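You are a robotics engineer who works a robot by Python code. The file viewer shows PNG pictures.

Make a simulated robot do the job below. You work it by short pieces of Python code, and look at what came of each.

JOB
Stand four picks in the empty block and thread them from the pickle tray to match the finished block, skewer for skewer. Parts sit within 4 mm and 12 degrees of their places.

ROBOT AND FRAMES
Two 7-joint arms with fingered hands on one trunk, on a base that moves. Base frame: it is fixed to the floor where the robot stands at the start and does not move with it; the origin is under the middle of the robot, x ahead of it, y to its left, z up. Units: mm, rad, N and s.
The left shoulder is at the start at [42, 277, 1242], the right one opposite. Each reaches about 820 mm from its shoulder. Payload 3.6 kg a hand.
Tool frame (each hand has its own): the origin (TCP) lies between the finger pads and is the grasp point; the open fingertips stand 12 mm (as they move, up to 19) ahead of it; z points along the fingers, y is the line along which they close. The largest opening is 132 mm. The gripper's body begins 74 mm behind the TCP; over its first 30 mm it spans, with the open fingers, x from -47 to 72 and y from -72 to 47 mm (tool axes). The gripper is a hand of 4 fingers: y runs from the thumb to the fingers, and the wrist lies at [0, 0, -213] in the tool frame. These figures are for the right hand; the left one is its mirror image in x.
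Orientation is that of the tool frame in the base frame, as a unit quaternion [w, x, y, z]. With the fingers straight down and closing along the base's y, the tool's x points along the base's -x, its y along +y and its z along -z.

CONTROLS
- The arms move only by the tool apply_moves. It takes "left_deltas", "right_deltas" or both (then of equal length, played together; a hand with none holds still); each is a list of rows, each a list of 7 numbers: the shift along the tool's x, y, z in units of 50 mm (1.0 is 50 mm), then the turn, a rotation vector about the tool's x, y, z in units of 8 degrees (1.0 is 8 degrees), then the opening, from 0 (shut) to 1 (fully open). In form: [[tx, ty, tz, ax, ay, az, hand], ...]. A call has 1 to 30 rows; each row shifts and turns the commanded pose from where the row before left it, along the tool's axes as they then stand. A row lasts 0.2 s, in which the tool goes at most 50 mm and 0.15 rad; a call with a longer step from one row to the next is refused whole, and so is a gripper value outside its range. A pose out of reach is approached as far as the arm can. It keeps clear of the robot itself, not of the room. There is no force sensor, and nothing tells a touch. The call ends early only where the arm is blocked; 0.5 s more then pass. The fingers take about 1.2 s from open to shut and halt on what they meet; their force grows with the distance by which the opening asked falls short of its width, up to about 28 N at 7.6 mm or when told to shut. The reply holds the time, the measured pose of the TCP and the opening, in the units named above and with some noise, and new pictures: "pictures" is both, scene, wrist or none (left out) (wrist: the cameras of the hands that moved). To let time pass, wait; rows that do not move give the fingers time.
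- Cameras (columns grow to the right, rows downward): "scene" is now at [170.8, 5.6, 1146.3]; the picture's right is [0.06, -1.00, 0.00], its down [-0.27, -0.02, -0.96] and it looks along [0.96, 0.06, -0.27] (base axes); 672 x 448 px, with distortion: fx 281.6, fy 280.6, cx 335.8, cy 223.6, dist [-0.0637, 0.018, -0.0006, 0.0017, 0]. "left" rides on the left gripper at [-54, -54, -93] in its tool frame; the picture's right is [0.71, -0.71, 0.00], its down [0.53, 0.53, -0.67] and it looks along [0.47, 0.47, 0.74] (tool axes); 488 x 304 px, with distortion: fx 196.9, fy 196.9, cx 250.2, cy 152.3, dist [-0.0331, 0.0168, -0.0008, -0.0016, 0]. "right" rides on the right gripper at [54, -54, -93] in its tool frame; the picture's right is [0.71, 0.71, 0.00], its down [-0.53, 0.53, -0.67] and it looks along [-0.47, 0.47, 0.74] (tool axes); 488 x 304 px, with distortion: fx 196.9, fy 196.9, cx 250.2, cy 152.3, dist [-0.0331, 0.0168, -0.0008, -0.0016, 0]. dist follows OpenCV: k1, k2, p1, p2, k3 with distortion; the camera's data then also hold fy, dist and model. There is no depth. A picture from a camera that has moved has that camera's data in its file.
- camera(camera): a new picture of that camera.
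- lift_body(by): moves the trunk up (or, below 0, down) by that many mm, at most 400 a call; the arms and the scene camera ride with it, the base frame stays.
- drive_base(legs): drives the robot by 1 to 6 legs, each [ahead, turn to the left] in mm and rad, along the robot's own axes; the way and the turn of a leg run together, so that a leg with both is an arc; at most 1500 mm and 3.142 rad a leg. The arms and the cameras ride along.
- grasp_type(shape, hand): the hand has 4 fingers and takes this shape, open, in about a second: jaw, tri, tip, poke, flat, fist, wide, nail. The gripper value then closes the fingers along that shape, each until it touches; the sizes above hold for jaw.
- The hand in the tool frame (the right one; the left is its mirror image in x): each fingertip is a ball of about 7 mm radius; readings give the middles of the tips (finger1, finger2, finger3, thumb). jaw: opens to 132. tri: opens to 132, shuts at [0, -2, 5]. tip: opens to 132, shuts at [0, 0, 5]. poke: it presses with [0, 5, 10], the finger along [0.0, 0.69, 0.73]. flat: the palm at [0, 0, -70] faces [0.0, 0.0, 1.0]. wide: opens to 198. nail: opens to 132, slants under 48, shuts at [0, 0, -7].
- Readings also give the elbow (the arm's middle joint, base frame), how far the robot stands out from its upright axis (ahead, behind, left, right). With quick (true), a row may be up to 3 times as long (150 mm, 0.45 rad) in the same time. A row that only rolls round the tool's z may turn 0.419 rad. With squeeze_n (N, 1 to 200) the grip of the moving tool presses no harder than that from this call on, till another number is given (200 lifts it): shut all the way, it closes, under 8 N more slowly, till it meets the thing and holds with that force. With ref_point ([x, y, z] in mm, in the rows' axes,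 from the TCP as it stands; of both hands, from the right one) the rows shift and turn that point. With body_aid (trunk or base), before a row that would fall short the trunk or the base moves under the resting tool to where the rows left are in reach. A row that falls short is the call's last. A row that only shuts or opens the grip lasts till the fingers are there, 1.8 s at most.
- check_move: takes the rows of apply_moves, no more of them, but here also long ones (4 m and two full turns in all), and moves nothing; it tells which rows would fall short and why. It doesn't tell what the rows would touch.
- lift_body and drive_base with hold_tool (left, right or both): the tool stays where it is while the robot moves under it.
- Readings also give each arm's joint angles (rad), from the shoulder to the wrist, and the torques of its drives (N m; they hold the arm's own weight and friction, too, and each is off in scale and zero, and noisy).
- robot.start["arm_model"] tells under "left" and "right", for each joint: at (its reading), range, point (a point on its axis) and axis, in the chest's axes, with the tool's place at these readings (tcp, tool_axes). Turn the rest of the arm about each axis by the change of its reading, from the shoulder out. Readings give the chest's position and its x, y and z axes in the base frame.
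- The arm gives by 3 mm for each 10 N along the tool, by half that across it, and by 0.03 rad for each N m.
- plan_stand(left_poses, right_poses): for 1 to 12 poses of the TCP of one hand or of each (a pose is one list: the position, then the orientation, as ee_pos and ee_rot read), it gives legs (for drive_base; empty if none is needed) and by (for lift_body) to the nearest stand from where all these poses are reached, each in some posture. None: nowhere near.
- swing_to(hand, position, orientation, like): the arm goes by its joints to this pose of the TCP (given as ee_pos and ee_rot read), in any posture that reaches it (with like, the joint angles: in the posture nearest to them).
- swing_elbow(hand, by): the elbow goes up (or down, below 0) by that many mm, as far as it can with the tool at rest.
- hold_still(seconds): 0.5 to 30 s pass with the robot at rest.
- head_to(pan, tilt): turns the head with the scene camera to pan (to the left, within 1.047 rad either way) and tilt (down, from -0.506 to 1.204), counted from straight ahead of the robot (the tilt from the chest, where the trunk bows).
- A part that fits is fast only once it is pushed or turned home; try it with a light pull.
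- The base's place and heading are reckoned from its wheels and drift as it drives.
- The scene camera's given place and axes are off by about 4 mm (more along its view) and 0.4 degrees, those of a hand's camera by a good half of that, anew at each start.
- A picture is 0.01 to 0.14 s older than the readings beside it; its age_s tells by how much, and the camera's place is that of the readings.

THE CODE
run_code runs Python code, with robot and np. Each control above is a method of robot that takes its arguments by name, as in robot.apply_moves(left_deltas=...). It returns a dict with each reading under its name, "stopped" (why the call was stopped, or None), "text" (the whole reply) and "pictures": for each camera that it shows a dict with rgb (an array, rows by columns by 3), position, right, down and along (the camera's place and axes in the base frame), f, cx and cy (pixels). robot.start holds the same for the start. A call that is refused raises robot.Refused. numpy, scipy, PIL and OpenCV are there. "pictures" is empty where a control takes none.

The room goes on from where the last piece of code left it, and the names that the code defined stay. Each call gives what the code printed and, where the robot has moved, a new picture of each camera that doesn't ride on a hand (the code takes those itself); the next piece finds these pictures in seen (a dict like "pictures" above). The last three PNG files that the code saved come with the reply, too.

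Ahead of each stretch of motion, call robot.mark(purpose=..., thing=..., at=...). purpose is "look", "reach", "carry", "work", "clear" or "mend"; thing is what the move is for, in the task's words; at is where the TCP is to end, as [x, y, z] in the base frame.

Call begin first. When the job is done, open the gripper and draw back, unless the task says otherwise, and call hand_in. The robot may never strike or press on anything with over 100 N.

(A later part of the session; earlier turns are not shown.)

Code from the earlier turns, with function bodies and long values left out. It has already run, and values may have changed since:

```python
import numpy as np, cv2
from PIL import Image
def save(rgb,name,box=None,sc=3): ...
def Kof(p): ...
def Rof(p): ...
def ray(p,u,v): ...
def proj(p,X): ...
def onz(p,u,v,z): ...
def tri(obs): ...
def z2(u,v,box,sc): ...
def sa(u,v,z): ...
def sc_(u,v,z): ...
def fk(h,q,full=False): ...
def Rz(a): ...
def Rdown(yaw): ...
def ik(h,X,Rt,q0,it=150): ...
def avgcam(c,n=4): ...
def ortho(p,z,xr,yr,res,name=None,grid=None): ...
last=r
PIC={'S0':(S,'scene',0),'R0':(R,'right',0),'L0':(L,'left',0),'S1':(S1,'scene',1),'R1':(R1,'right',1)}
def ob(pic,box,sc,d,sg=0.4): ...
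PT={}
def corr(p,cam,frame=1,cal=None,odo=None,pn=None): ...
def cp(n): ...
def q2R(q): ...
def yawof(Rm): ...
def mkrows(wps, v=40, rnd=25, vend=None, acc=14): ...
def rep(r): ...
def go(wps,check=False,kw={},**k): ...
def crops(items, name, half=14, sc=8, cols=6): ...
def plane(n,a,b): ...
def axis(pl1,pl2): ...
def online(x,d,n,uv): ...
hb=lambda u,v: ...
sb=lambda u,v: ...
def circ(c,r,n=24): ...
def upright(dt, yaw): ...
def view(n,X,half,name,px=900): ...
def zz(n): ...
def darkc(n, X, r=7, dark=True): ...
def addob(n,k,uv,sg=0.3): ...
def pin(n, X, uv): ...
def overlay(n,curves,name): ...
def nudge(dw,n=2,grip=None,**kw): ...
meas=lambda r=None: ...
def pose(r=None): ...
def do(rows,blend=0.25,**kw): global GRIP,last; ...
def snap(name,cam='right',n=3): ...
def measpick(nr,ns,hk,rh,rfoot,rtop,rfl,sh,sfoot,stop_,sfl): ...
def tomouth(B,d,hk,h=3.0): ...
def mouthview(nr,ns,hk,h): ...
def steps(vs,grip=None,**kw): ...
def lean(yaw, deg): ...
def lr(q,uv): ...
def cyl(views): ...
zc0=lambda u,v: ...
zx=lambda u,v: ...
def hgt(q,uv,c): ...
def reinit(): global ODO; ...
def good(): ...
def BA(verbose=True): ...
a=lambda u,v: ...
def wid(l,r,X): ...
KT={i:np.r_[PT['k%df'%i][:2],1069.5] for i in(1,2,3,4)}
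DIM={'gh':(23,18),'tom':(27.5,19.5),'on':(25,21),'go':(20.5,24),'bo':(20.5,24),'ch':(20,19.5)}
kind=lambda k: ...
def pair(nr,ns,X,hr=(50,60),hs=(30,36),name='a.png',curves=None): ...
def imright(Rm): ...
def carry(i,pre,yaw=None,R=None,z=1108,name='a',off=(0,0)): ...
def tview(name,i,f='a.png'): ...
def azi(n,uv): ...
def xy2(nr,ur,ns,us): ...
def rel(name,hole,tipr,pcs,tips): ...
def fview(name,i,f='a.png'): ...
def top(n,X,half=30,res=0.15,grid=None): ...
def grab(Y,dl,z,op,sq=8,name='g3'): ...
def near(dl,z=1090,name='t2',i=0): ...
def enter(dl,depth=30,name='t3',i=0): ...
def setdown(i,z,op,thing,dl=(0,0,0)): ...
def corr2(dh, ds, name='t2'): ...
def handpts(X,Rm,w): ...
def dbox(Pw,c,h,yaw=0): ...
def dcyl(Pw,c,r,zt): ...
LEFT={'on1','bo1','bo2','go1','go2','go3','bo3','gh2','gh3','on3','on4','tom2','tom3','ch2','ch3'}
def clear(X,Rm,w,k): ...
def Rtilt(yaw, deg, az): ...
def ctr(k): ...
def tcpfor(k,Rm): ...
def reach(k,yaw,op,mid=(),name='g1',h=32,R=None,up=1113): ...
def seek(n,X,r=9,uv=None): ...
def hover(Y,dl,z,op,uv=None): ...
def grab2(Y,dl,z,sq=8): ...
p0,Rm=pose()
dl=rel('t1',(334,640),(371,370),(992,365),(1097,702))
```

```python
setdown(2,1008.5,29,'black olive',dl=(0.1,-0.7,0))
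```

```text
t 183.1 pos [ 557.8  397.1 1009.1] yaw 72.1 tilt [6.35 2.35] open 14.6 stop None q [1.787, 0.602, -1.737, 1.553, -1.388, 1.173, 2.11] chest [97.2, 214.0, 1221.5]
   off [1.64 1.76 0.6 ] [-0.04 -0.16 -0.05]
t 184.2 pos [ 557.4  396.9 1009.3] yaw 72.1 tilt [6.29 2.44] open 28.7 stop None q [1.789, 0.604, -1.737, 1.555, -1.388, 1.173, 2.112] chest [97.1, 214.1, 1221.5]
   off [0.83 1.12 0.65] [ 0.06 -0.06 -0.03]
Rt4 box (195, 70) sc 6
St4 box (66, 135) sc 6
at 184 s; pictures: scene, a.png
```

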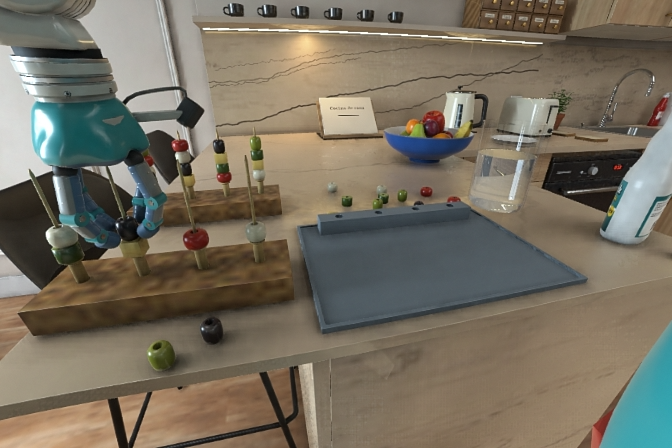

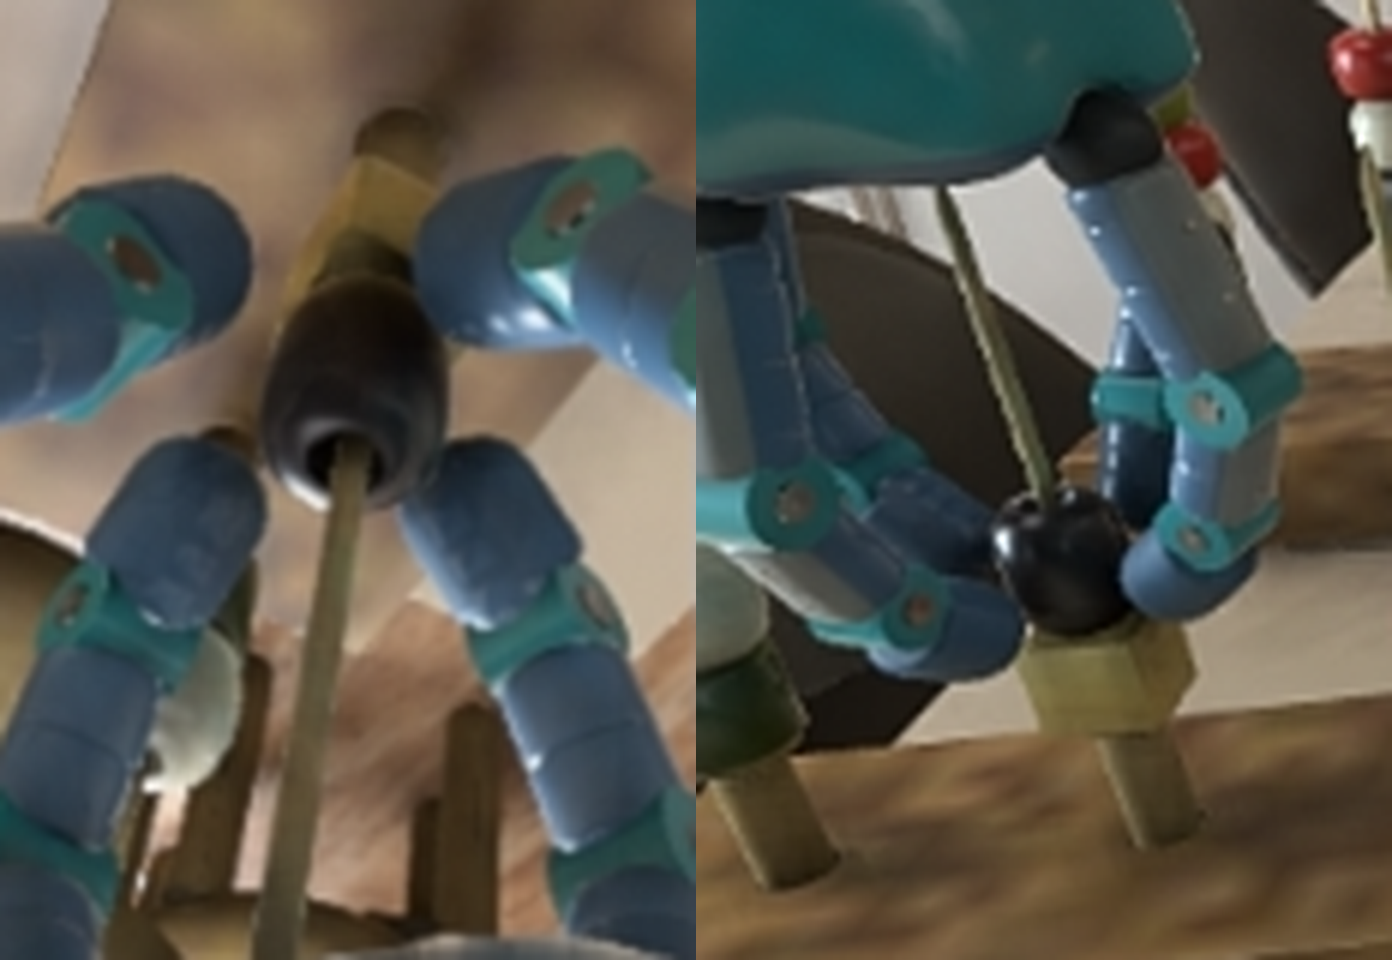

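```python
Rm=Rdown(68);print(clear(tcpfor('gh2',Rm)+[0,0,2],Rm,36,'gh2'))
robot.mark(purpose='reach',thing='gherkin slice',at=[790,95,922])
reach('gh2',68,36,[((640,200,1110),70,36,38)])
Y,dl=seek('Rg1',PT['gh2']);print(Y,dl)
```

```text
{'counter': 3.3, 'go2': 13.4, 'gh3': 27.4, 'ch2': 31.8}
t 188.6 pos [789.1  93.5 955.3] yaw 67.8 tilt [ 0.   -0.41] open 35.4 stop None q [1.435, 1.162, -1.747, 1.194, -1.253, 1.187, 1.168] chest [95.2, 213.3, 1225.1]
   off [-1.77 -1.64 -0.67] [-0.41 -0.   -0.17]
20 [[23.8, 0.5, 5.2], [0.6, 25.4, 5.5], [-24.9, -0.4, 3.8], [0.4, -23.8, 4.7]]
Rg1 box (199, 57) sc 7
Sg1 box (317, 162) sc 11
[790.95  94.3  923.97] [ 2.39  1.07 -0.  ]
at 189 s; pictures: scene, a.png
```

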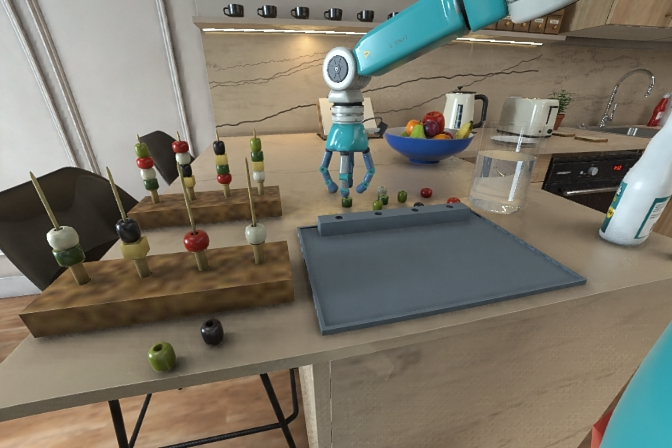

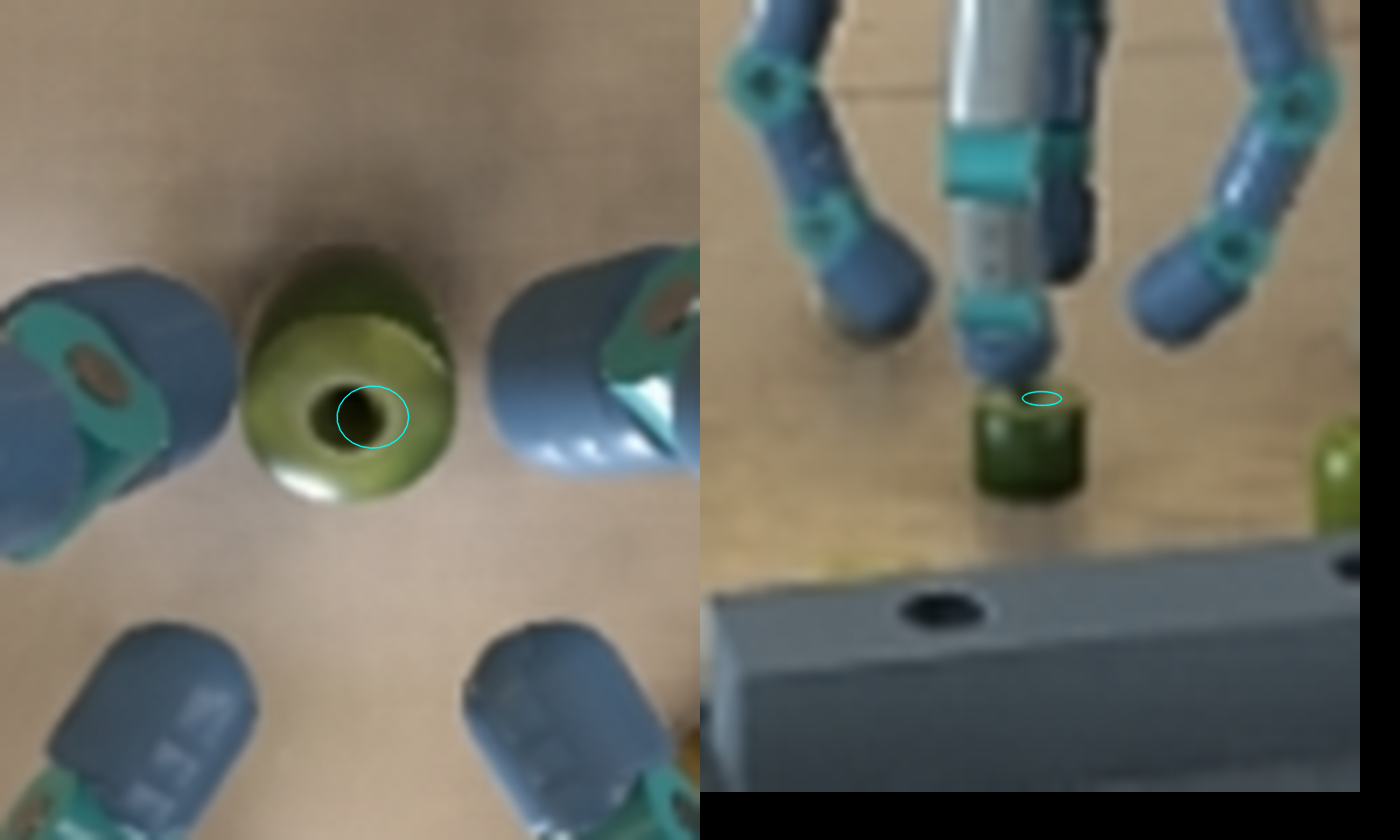

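```python
def grab(Y,dl,z,sq=8,name='g3'):
    p0,_=pose();pm=meas()[0]
    t=p0+np.array(dl)+0.5*(pm-p0)*[1,1,0];t[2]=z
    do(mkrows([([t[0],t[1],p0[2]-10],None,None),(t,None,None)],v=9,acc=5));snap('Rg2',n=1)
    do([[0,0,0,0,0,0,0.0]],squeeze_n=sq);print(last['right_fingertips'])
    snap('R'+name);pm,Rm=meas();pair('Rg2','R'+name,Y,hs=(50,60),curves=[circ([*(pm+Rm@[0.4,0.4,5])[:2],Y[2]],3.7)])
grab(Y,dl,922.8);LEFT.discard('gh2')
```

```text
t 189.9 pos [791.6  95.1 923.5] yaw 67.8 tilt [ 0.   -0.41] open 35.5 stop None q [1.374, 1.115, -1.745, 1.138, -1.257, 1.136, 1.148] chest [95.0, 213.4, 1225.1]
   off [-0.56 -0.09  0.7 ] [-0.31 -0.   -0.13]
t 191.0 pos [791.6  94.9 923.8] yaw 67.8 tilt [ 0.03 -0.25] open 17.4 stop None q [1.374, 1.117, -1.745, 1.14, -1.257, 1.138, 1.147] chest [95.1, 213.4, 1225.1]
   off [-0.42 -0.27  0.83] [-0.07 -0.03 -0.1 ]
[[15.8, 0.4, 4.4], [0.4, 17.0, 5.3], [-15.8, 0.3, 4.7], [0.4, -14.5, 6.4]]
Rg2 box (202, 84) sc 7
Rg3 box (202, 84) sc 7
at 191 s; pictures: scene, a.png
```

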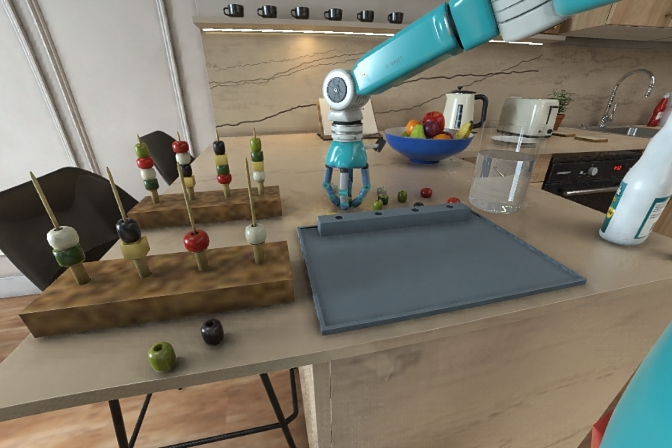

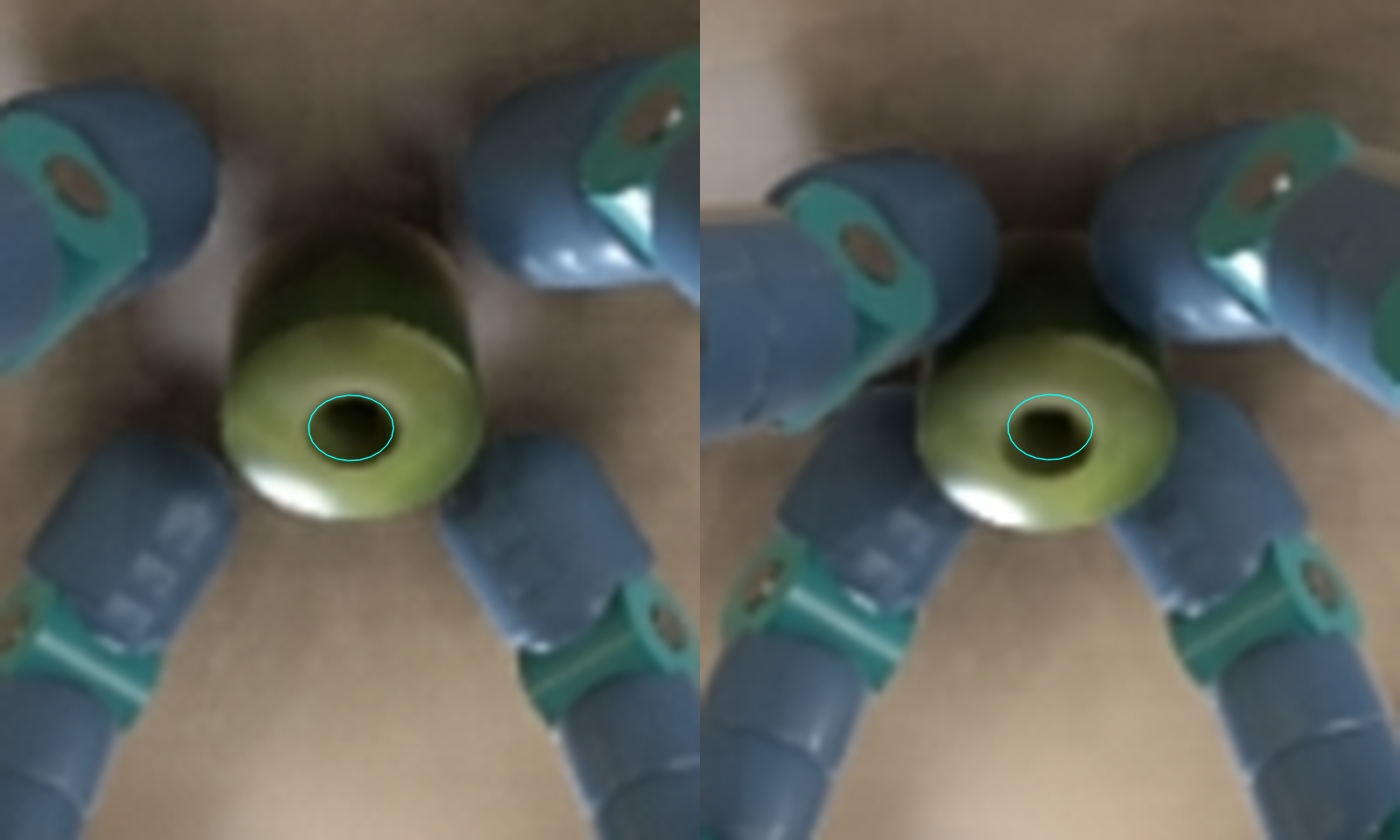

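```python
p0,Rm=pose()
robot.mark(purpose='carry',thing='gherkin slice',at=[555,330,1006])
carry(3,[(p0+[0,0,50],None,None,14),((700,150,1070),66,None,34),((625,225,1122),64,None,34)],name='t1',z=1110)
tview('t1',3)
```

```text
t 194.9 pos [ 554.8  329.5 1107.5] yaw 62.2 tilt [-0.14  0.45] open 17.6 stop None q [1.911, 0.866, -1.665, 1.702, -1.154, 1.34, 2.152] chest [96.1, 213.5, 1221.9]
   off [-1.32 -0.29 -2.5 ] [0.45 0.14 0.16]
[[14.9, -0.2, 5.6], [0.1, 15.8, 4.6], [-15.0, -0.3, 5.3], [-0.3, -13.2, 4.9]]
Rt1 box (214, 73) sc 10
St1 box (139, 96) sc 10
at 195 s; pictures: scene, a.png
```

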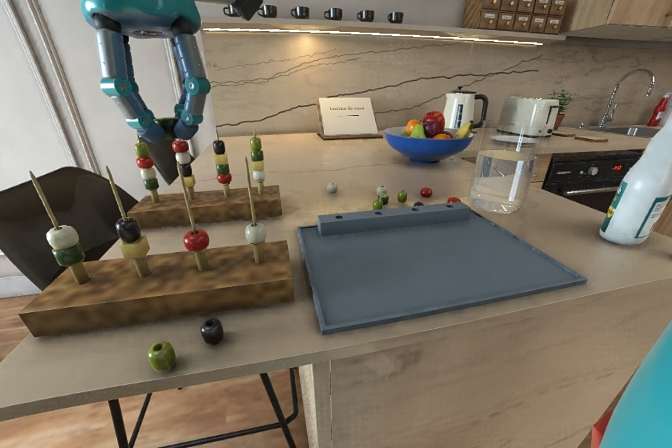

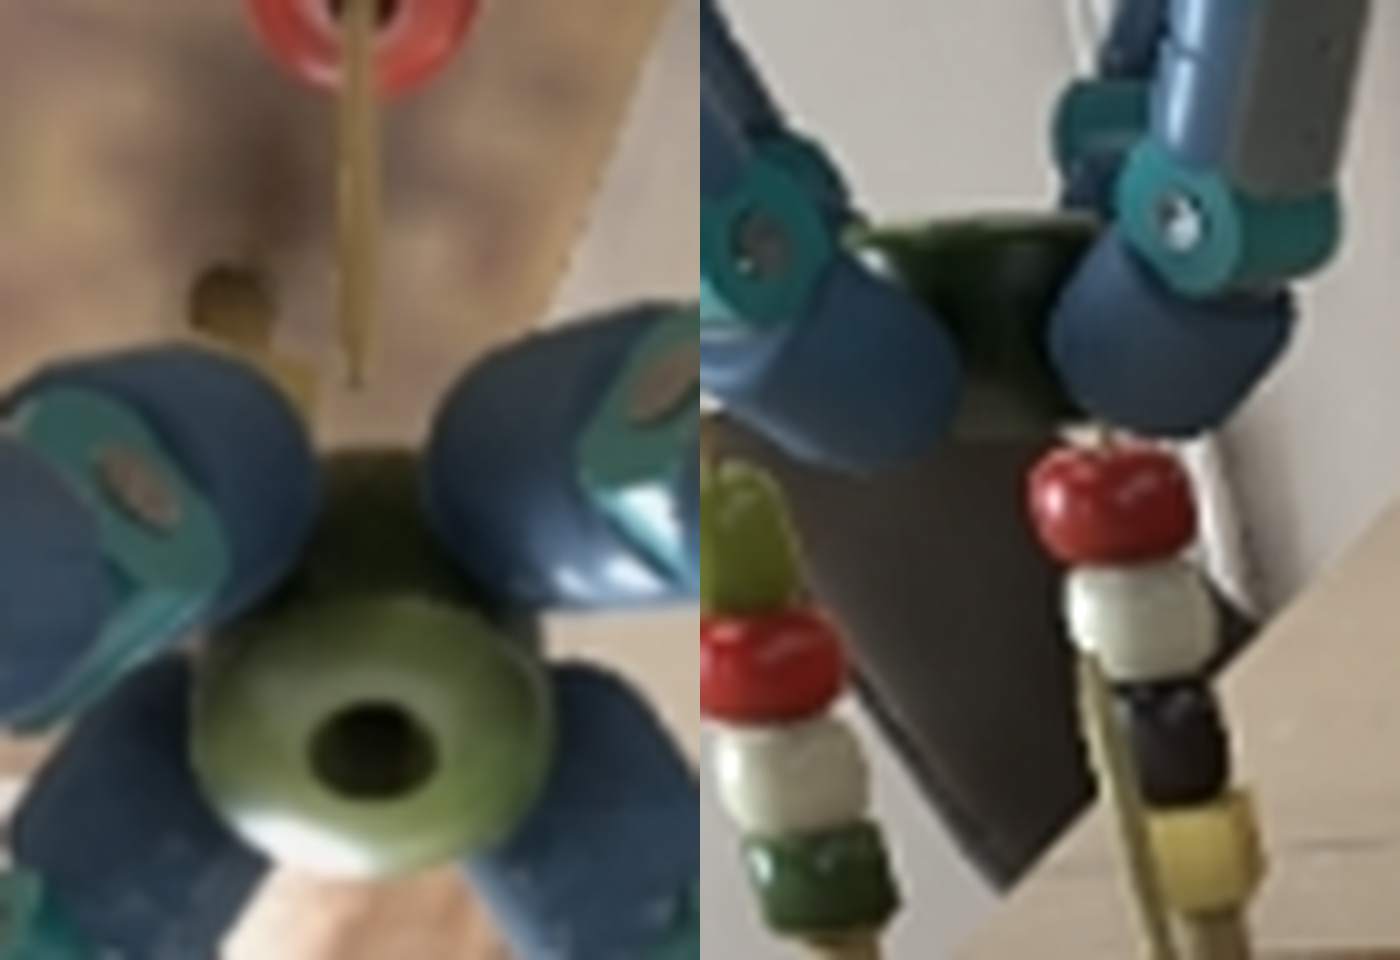

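```python
dl=rel('t1',(373,750),(356,388),(1004,355),(1087,642))
near(dl,1091)
```

```text
piece [553.48 330.63] z(hand top, scene mid) [1111.54 1098.36] tip [555.   329.69] [1072.02 1070.34] piece-tcp(tool) [-0.41  1.72 -4.03] shift [ 1.52 -0.94]
t 196.0 pos [ 556.4  327.1 1089.5] yaw 62.2 tilt [-0.18  0.29] open 17.6 stop None q [1.881, 0.862, -1.681, 1.717, -1.183, 1.307, 2.159] chest [96.0, 213.5, 1221.9]
   off [-0.62 -1.61 -1.5 ] [0.18 0.14 0.12]
Rt2 box (214, 74) sc 10
St2 box (146, 114) sc 10
at 196 s; pictures: scene, a.png
```

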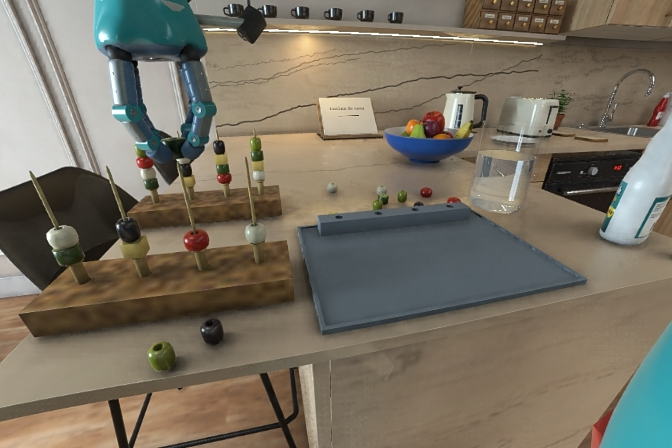

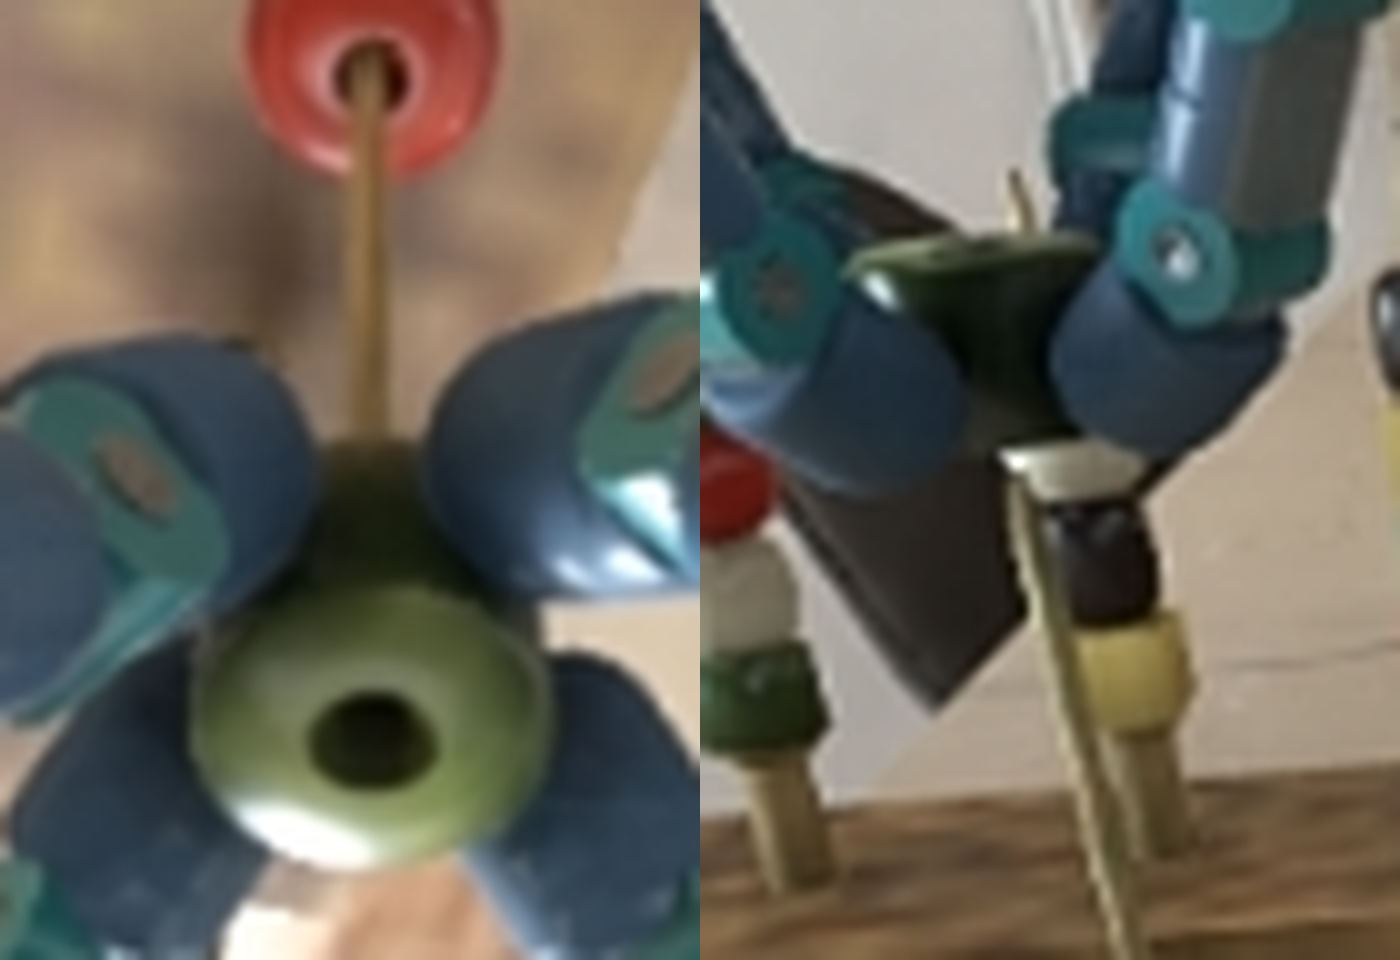

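```python
import inspect
print(pose(), LEFT, KT)
```

```text
(array([ 556.86,  328.31, 1090.62]), array([[-0.47, -0.88, -0.  ],
       [-0.88,  0.47,  0.  ],
       [-0.  ,  0.  , -1.  ]])) {'tom3', 'bo2', 'go1', 'go3', 'bo3', 'go2', 'tom2', 'ch3', 'on4', 'gh3', 'on3', 'ch2'} {1: array([ 552.88,  461.71, 1069.5 ]), 2: array([ 553.78,  395.42, 1069.5 ]), 3: array([ 555.14,  329.86, 1069.5 ]), 4: array([ 555.97,  263.8 , 1069.5 ])}
at 196 s; pictures: none, as the robot has not moved
```

```python
enter(corr2(-4,-14)*0.8,31)
```

```text
shift [-0.11  1.28  0.  ]
t 197.5 pos [ 554.2  329.7 1060. ] yaw 62.2 tilt [-0.14  0.45] open 17.6 stop None q [1.838, 0.834, -1.703, 1.724, -1.23, 1.255, 2.183] chest [96.0, 213.5, 1221.9]
   off [-2.58  0.36  0.38] [0.29 0.07 0.09]
Rt3 box (215, 74) sc 10
St3 box (149, 143) sc 10
at 198 s; pictures: scene, a.png
```

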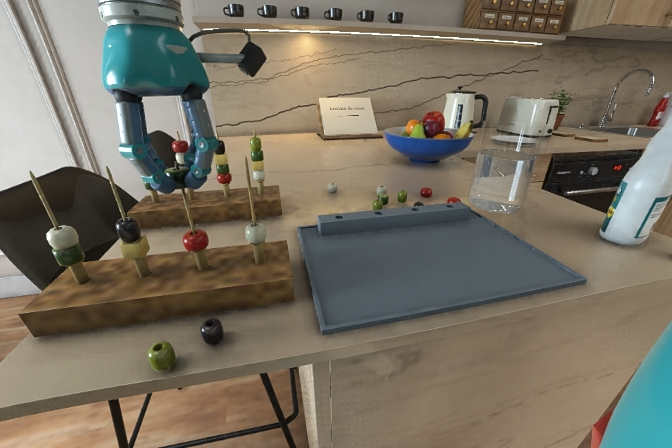

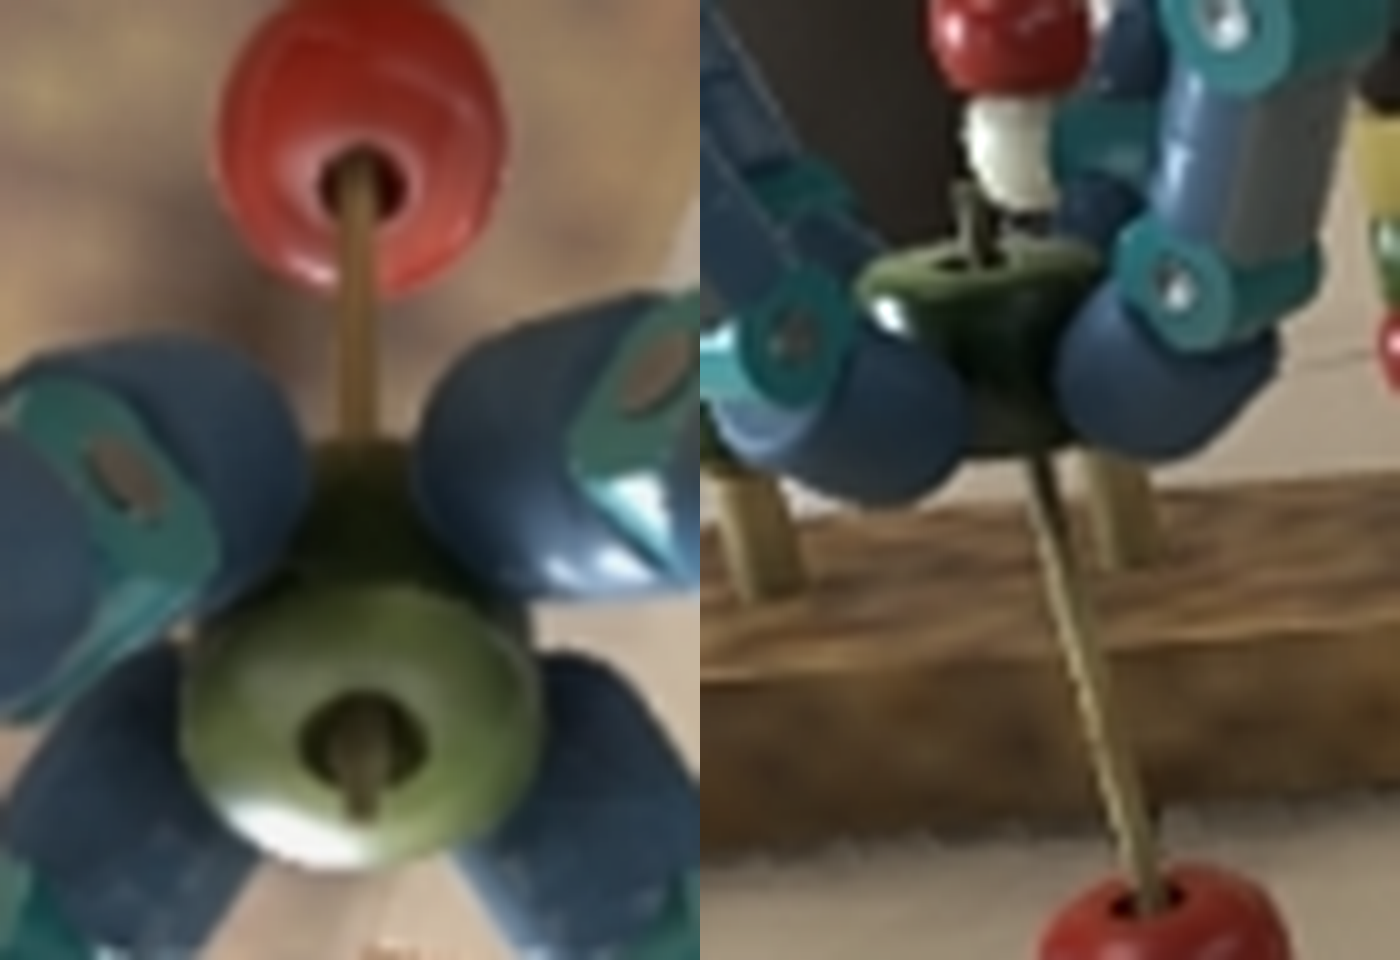

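```python
setdown(3,1007.5,32,'gherkin slice')
```

```text
t 199.0 pos [ 555.6  331.  1007.3] yaw 62.2 tilt [-0.18  0.29] open 17.6 stop None q [1.756, 0.789, -1.747, 1.721, -1.318, 1.169, 2.213] chest [96.0, 213.5, 1221.9]
   off [-0.53  1.57 -0.2 ] [0.06 0.09 0.07]
t 200.2 pos [ 556.   330.6 1007.6] yaw 62.2 tilt [-0.14  0.45] open 31.6 stop None q [1.756, 0.791, -1.747, 1.721, -1.318, 1.169, 2.213] chest [96.0, 213.5, 1221.9]
   off [0.   0.78 0.15] [0.2  0.03 0.05]
Rt4 box (195, 71) sc 6
St4 box (131, 131) sc 6
at 200 s; pictures: scene, a.png
```

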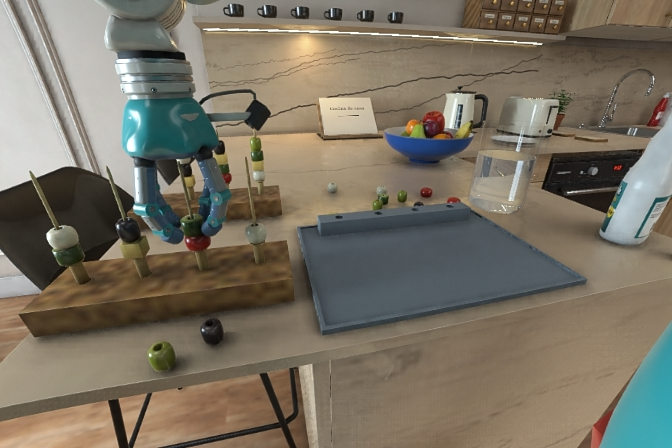

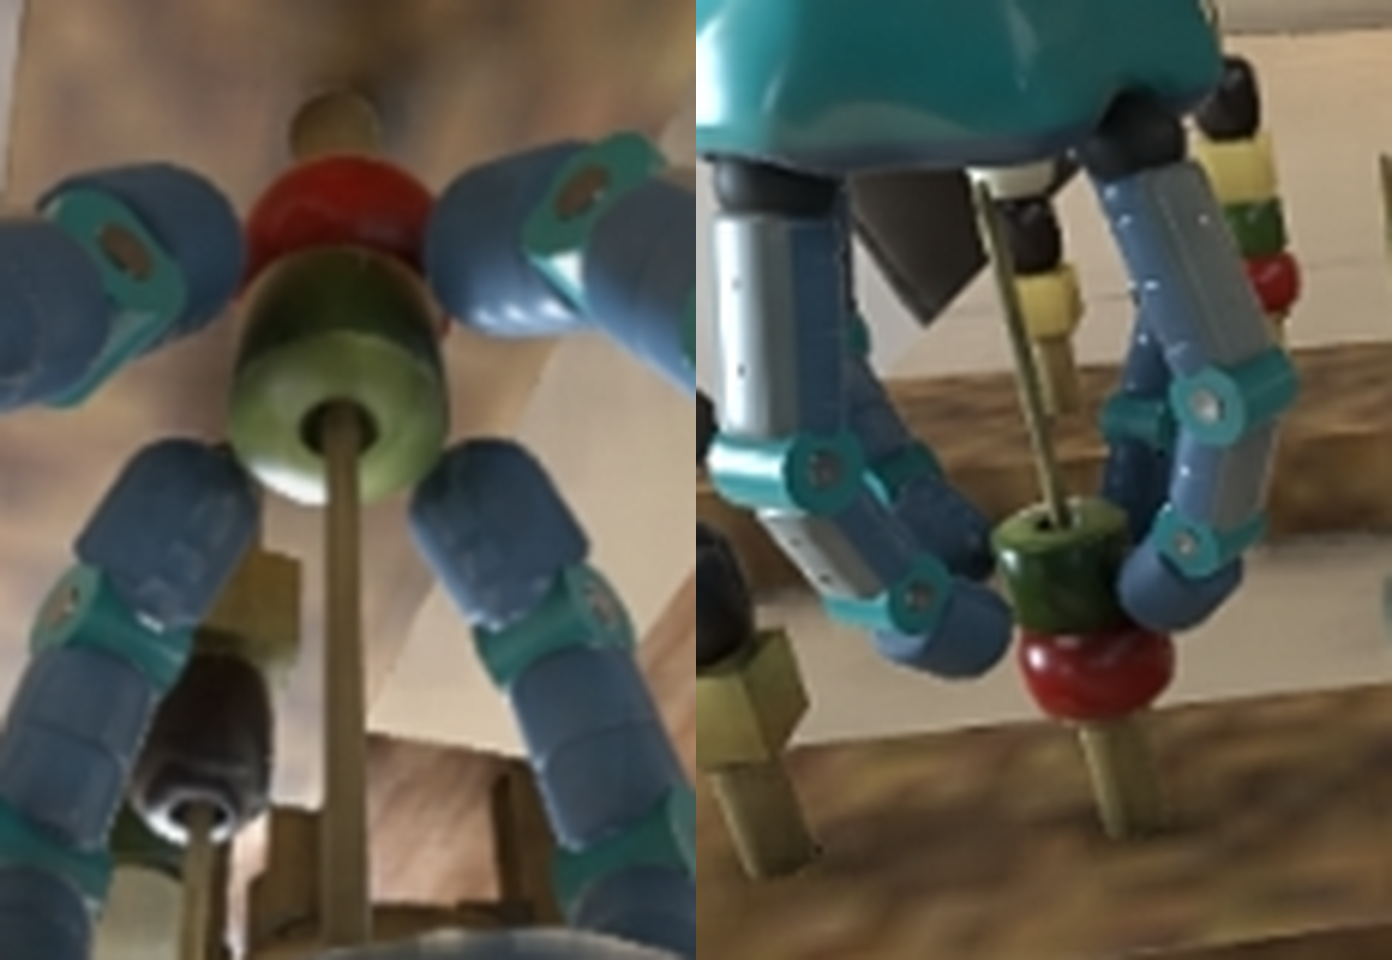

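```python
X=PT['ch2'];print(X)
robot.mark(purpose='reach',thing='cheese cube',at=[float(X[0]),float(X[1]),923.])
ok=reach('ch2',173.3,36,mid=[((625,252,1110),112,36,40)],h=41)
```

```text
[712.71 141.16 923.03]
t 205.4 pos [713.4 139.7 964.6] yaw 173.1 tilt [-0.01 -0.11] open 35.4 stop None q [1.419, 1.229, -1.621, 1.573, -1.419, 1.218, -0.312] chest [96.0, 213.5, 1221.7]
   off [ 1.06 -1.93  0.57] [-0.11  0.01 -0.18]
24 [[24.3, 0.7, 5.1], [0.0, 24.4, 4.9], [-24.3, -0.7, 4.8], [-0.6, -24.9, 5.1]]
Rg1 box (198, 50) sc 7
Sg1 box (302, 178) sc 11
at 205 s; pictures: scene, a.png
```

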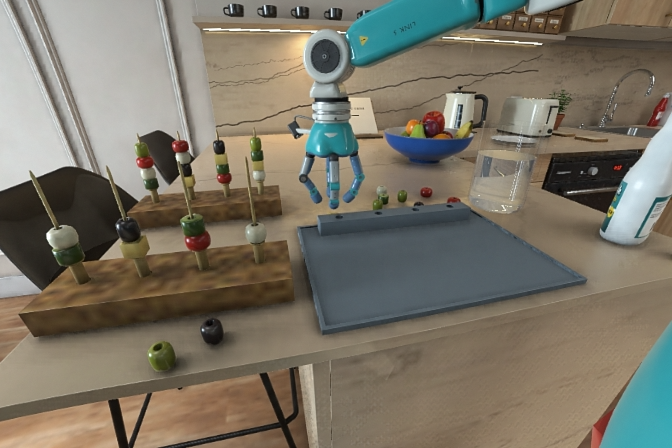

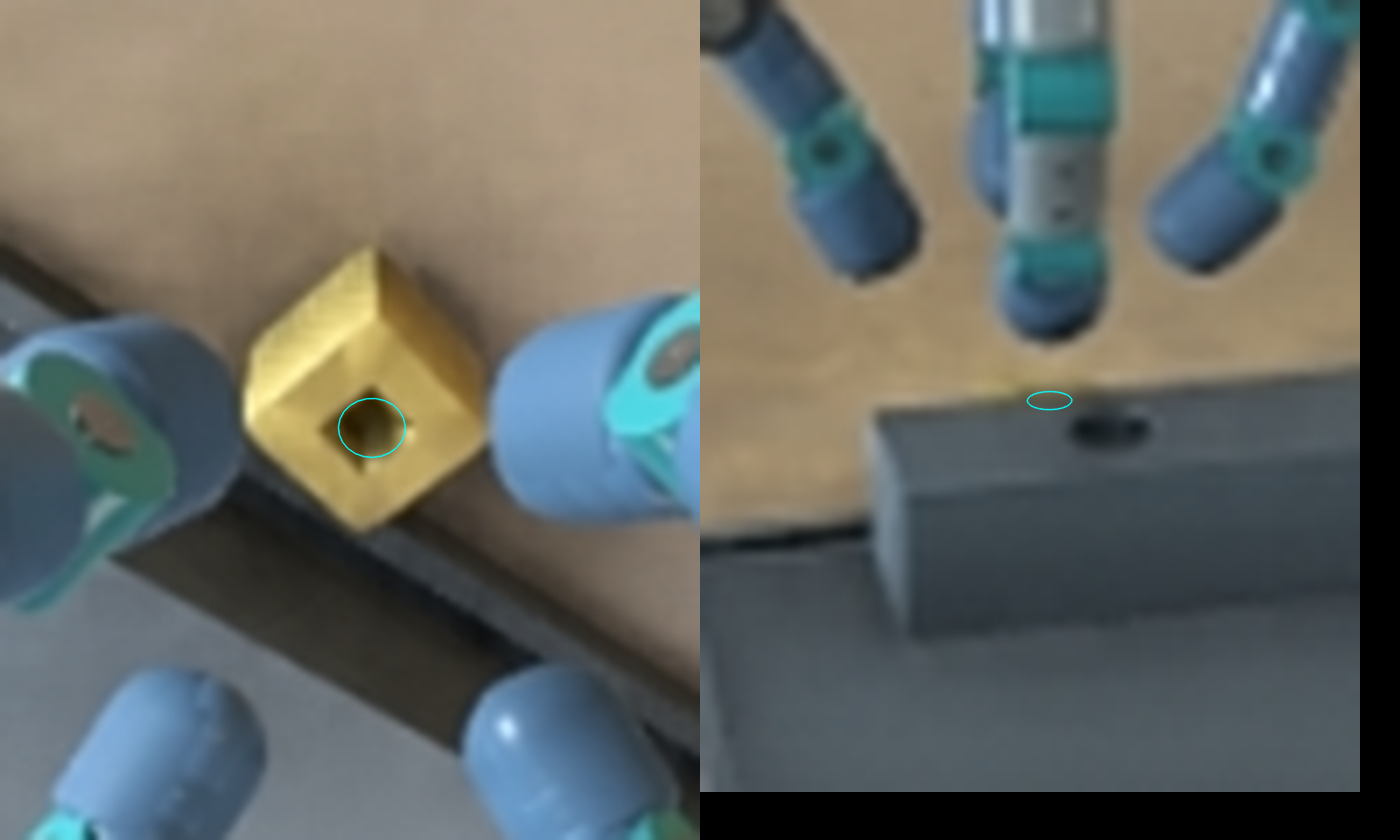

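```python
X=PT['ch2'].copy()
for z in (923,925):
    X[2]=z;print(seek('Rg1',X))
X[2]=925
im=top('Rg1',X,40,0.1,10);print(type(im));
Image.fromarray(im).save('b.png') if isinstance(im,np.ndarray) else im.save('b.png')
print(DIM)
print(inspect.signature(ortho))
```

```text
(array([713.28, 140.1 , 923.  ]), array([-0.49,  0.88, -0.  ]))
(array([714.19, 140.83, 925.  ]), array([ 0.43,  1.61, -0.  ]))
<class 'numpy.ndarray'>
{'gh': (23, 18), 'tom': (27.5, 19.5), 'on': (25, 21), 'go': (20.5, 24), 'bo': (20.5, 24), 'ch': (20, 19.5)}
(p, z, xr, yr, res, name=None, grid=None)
at 205 s; pictures: b.png
```

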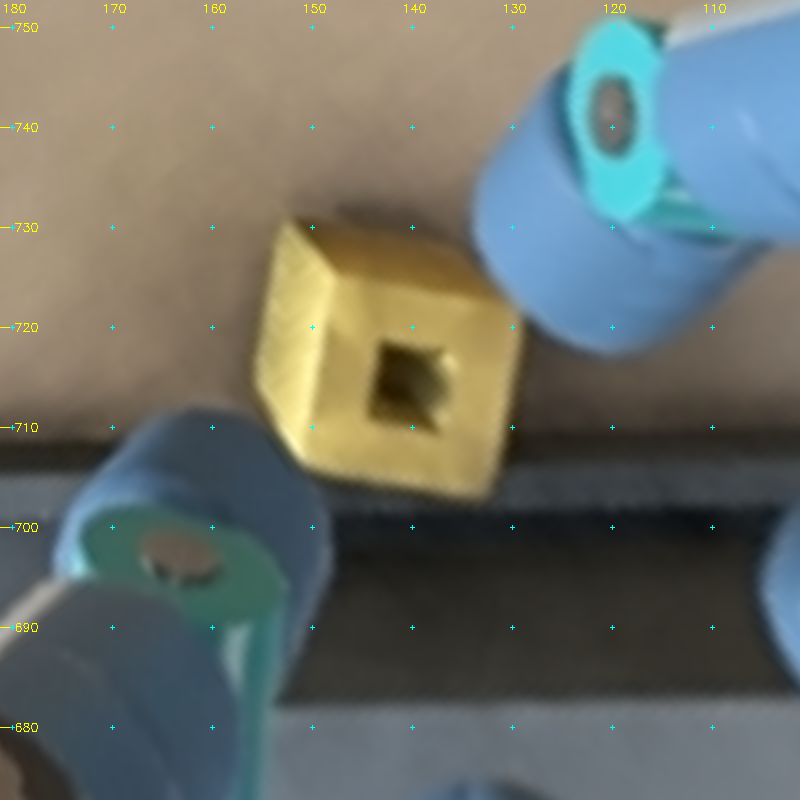

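```python
last=robot.grasp_type(shape='tip',hand='right');GRIP=1.0
print(last['right_fingertips'],last['right_opening'],last['stopped']);rep(last)
snap('Rg1');snap('Sg1','scene')
save(PIC['Rg1'][0]['rgb'],'a.png',(0,0,488,304),2)
print(seek('Rg1',np.array([714.4,139.9,925])))
view('Sg1',np.array([714,140,980.]),(90,70),'b.png',1080)
```

```text
[[89.1, 0.3, -3.5], [-0.2, 70.4, 5.2], [-89.0, 0.3, -3.3], [0.0, -72.2, 5.7]] 127.1 None
t 206.3 pos [713.1 139.8 964.8] yaw 173.1 tilt [-0.01 -0.11] open 127.1 stop None q [1.419, 1.229, -1.621, 1.574, -1.419, 1.218, -0.312] chest [96.0, 213.5, 1221.7]
(array([714.19, 140.82, 925.  ]), array([ 0.72,  1.5 , -0.  ]))
Sg1 box (243, 114) sc 6
at 206 s; pictures: scene, a.png, b.png
```

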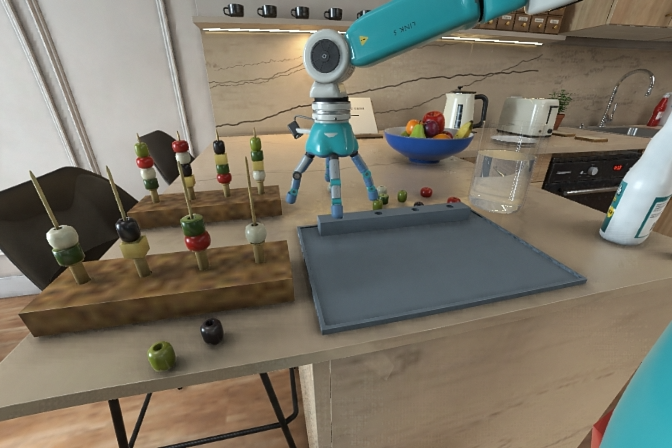

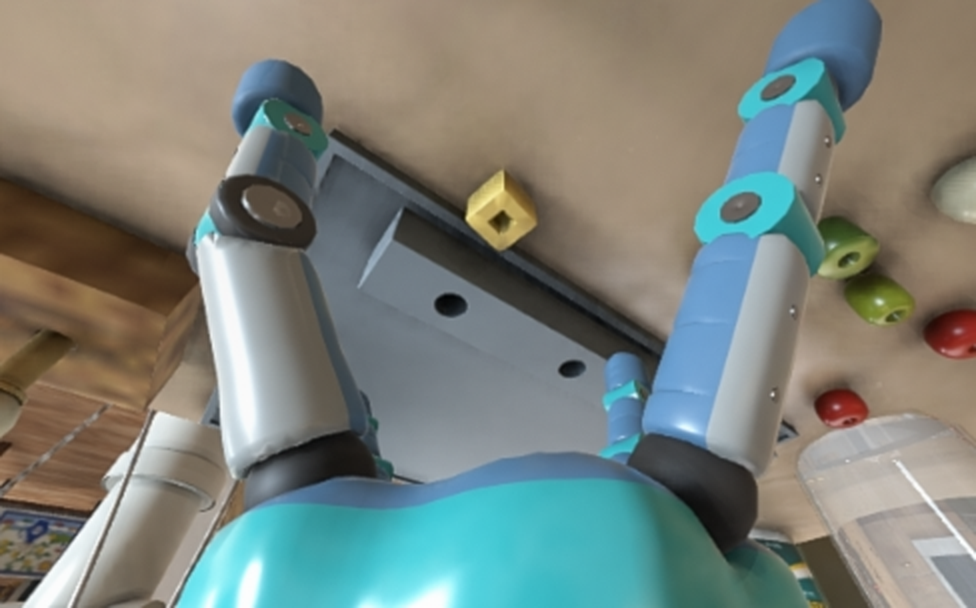

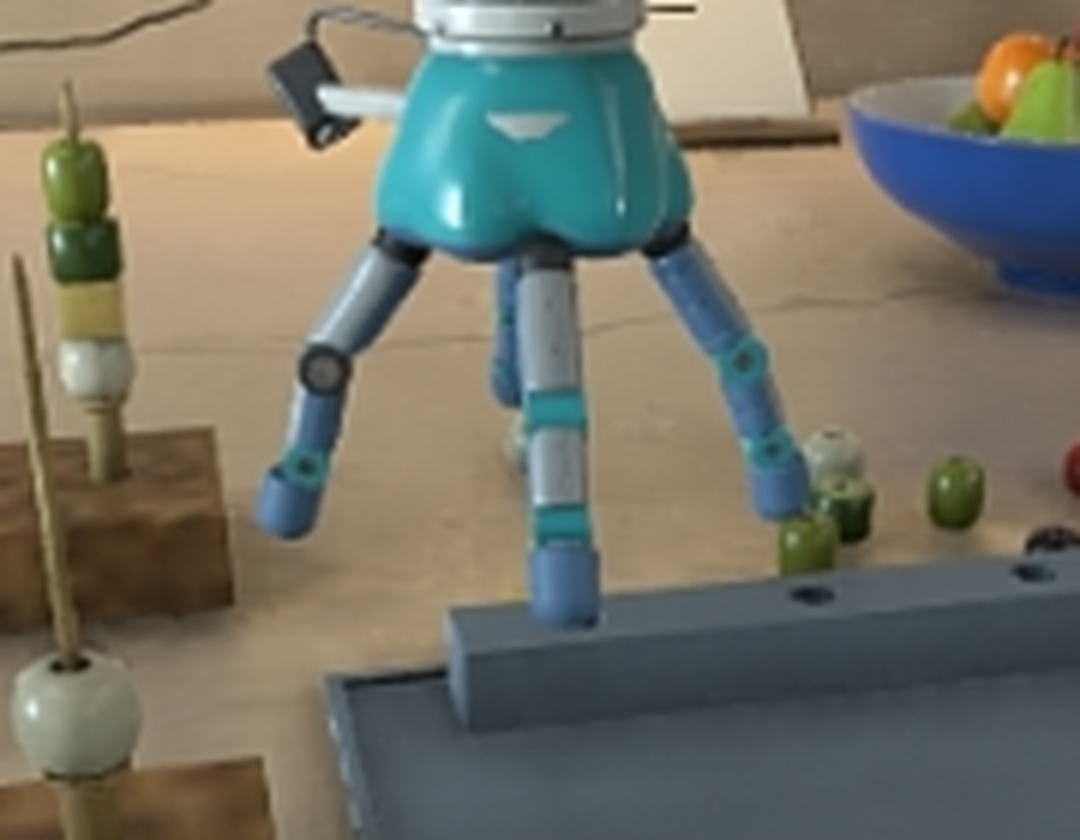

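```python
Y=np.array([714.2,139.7,924.6]);pm,Rm=meas();p0,_=pose()
dl=(Y-pm-Rm@[0.42,0.42,5])*[1,1,0];t=p0+dl+0.4*(pm-p0)*[1,1,0];t[2]=939
print(dl)
go([([t[0],t[1],948],171.2,33),(t,171.2,33)],v=6,acc=4)
snap('Rg1');snap('Sg1','scene');pm,Rm=meas();print(last['right_fingertips'])
pair('Rg1','Sg1',Y,curves=[circ([*(pm+Rm@[0.4,0.4,5])[:2],Y[2]],3.7)])
print(seek('Rg1',Y))
Image.fromarray(top('Rg1',Y,40,0.1,10)).save('b.png')
```

```text
[ 0.73  0.38 -0.  ]
t 207.8 pos [714.3 140.4 940.8] yaw 171.1 tilt [ 0.19 -0.47] open 52.9 stop None q [1.379, 1.201, -1.634, 1.553, -1.45, 1.175, -0.271] chest [95.9, 213.4, 1221.7]
   off [ 0.76 -0.59  1.8 ] [-0.47 -0.19 -0.15]
[[93.5, -0.7, -6.4], [0.1, 29.1, 5.3], [-95.3, -1.0, -8.8], [-0.4, -39.2, 6.5]]
Rg1 box (200, 71) sc 7
Sg1 box (303, 177) sc 11
(array([714.36, 141.27, 924.6 ]), array([-0.31,  1.4 , -0.  ]))
at 208 s; pictures: scene, a.png, b.png
```

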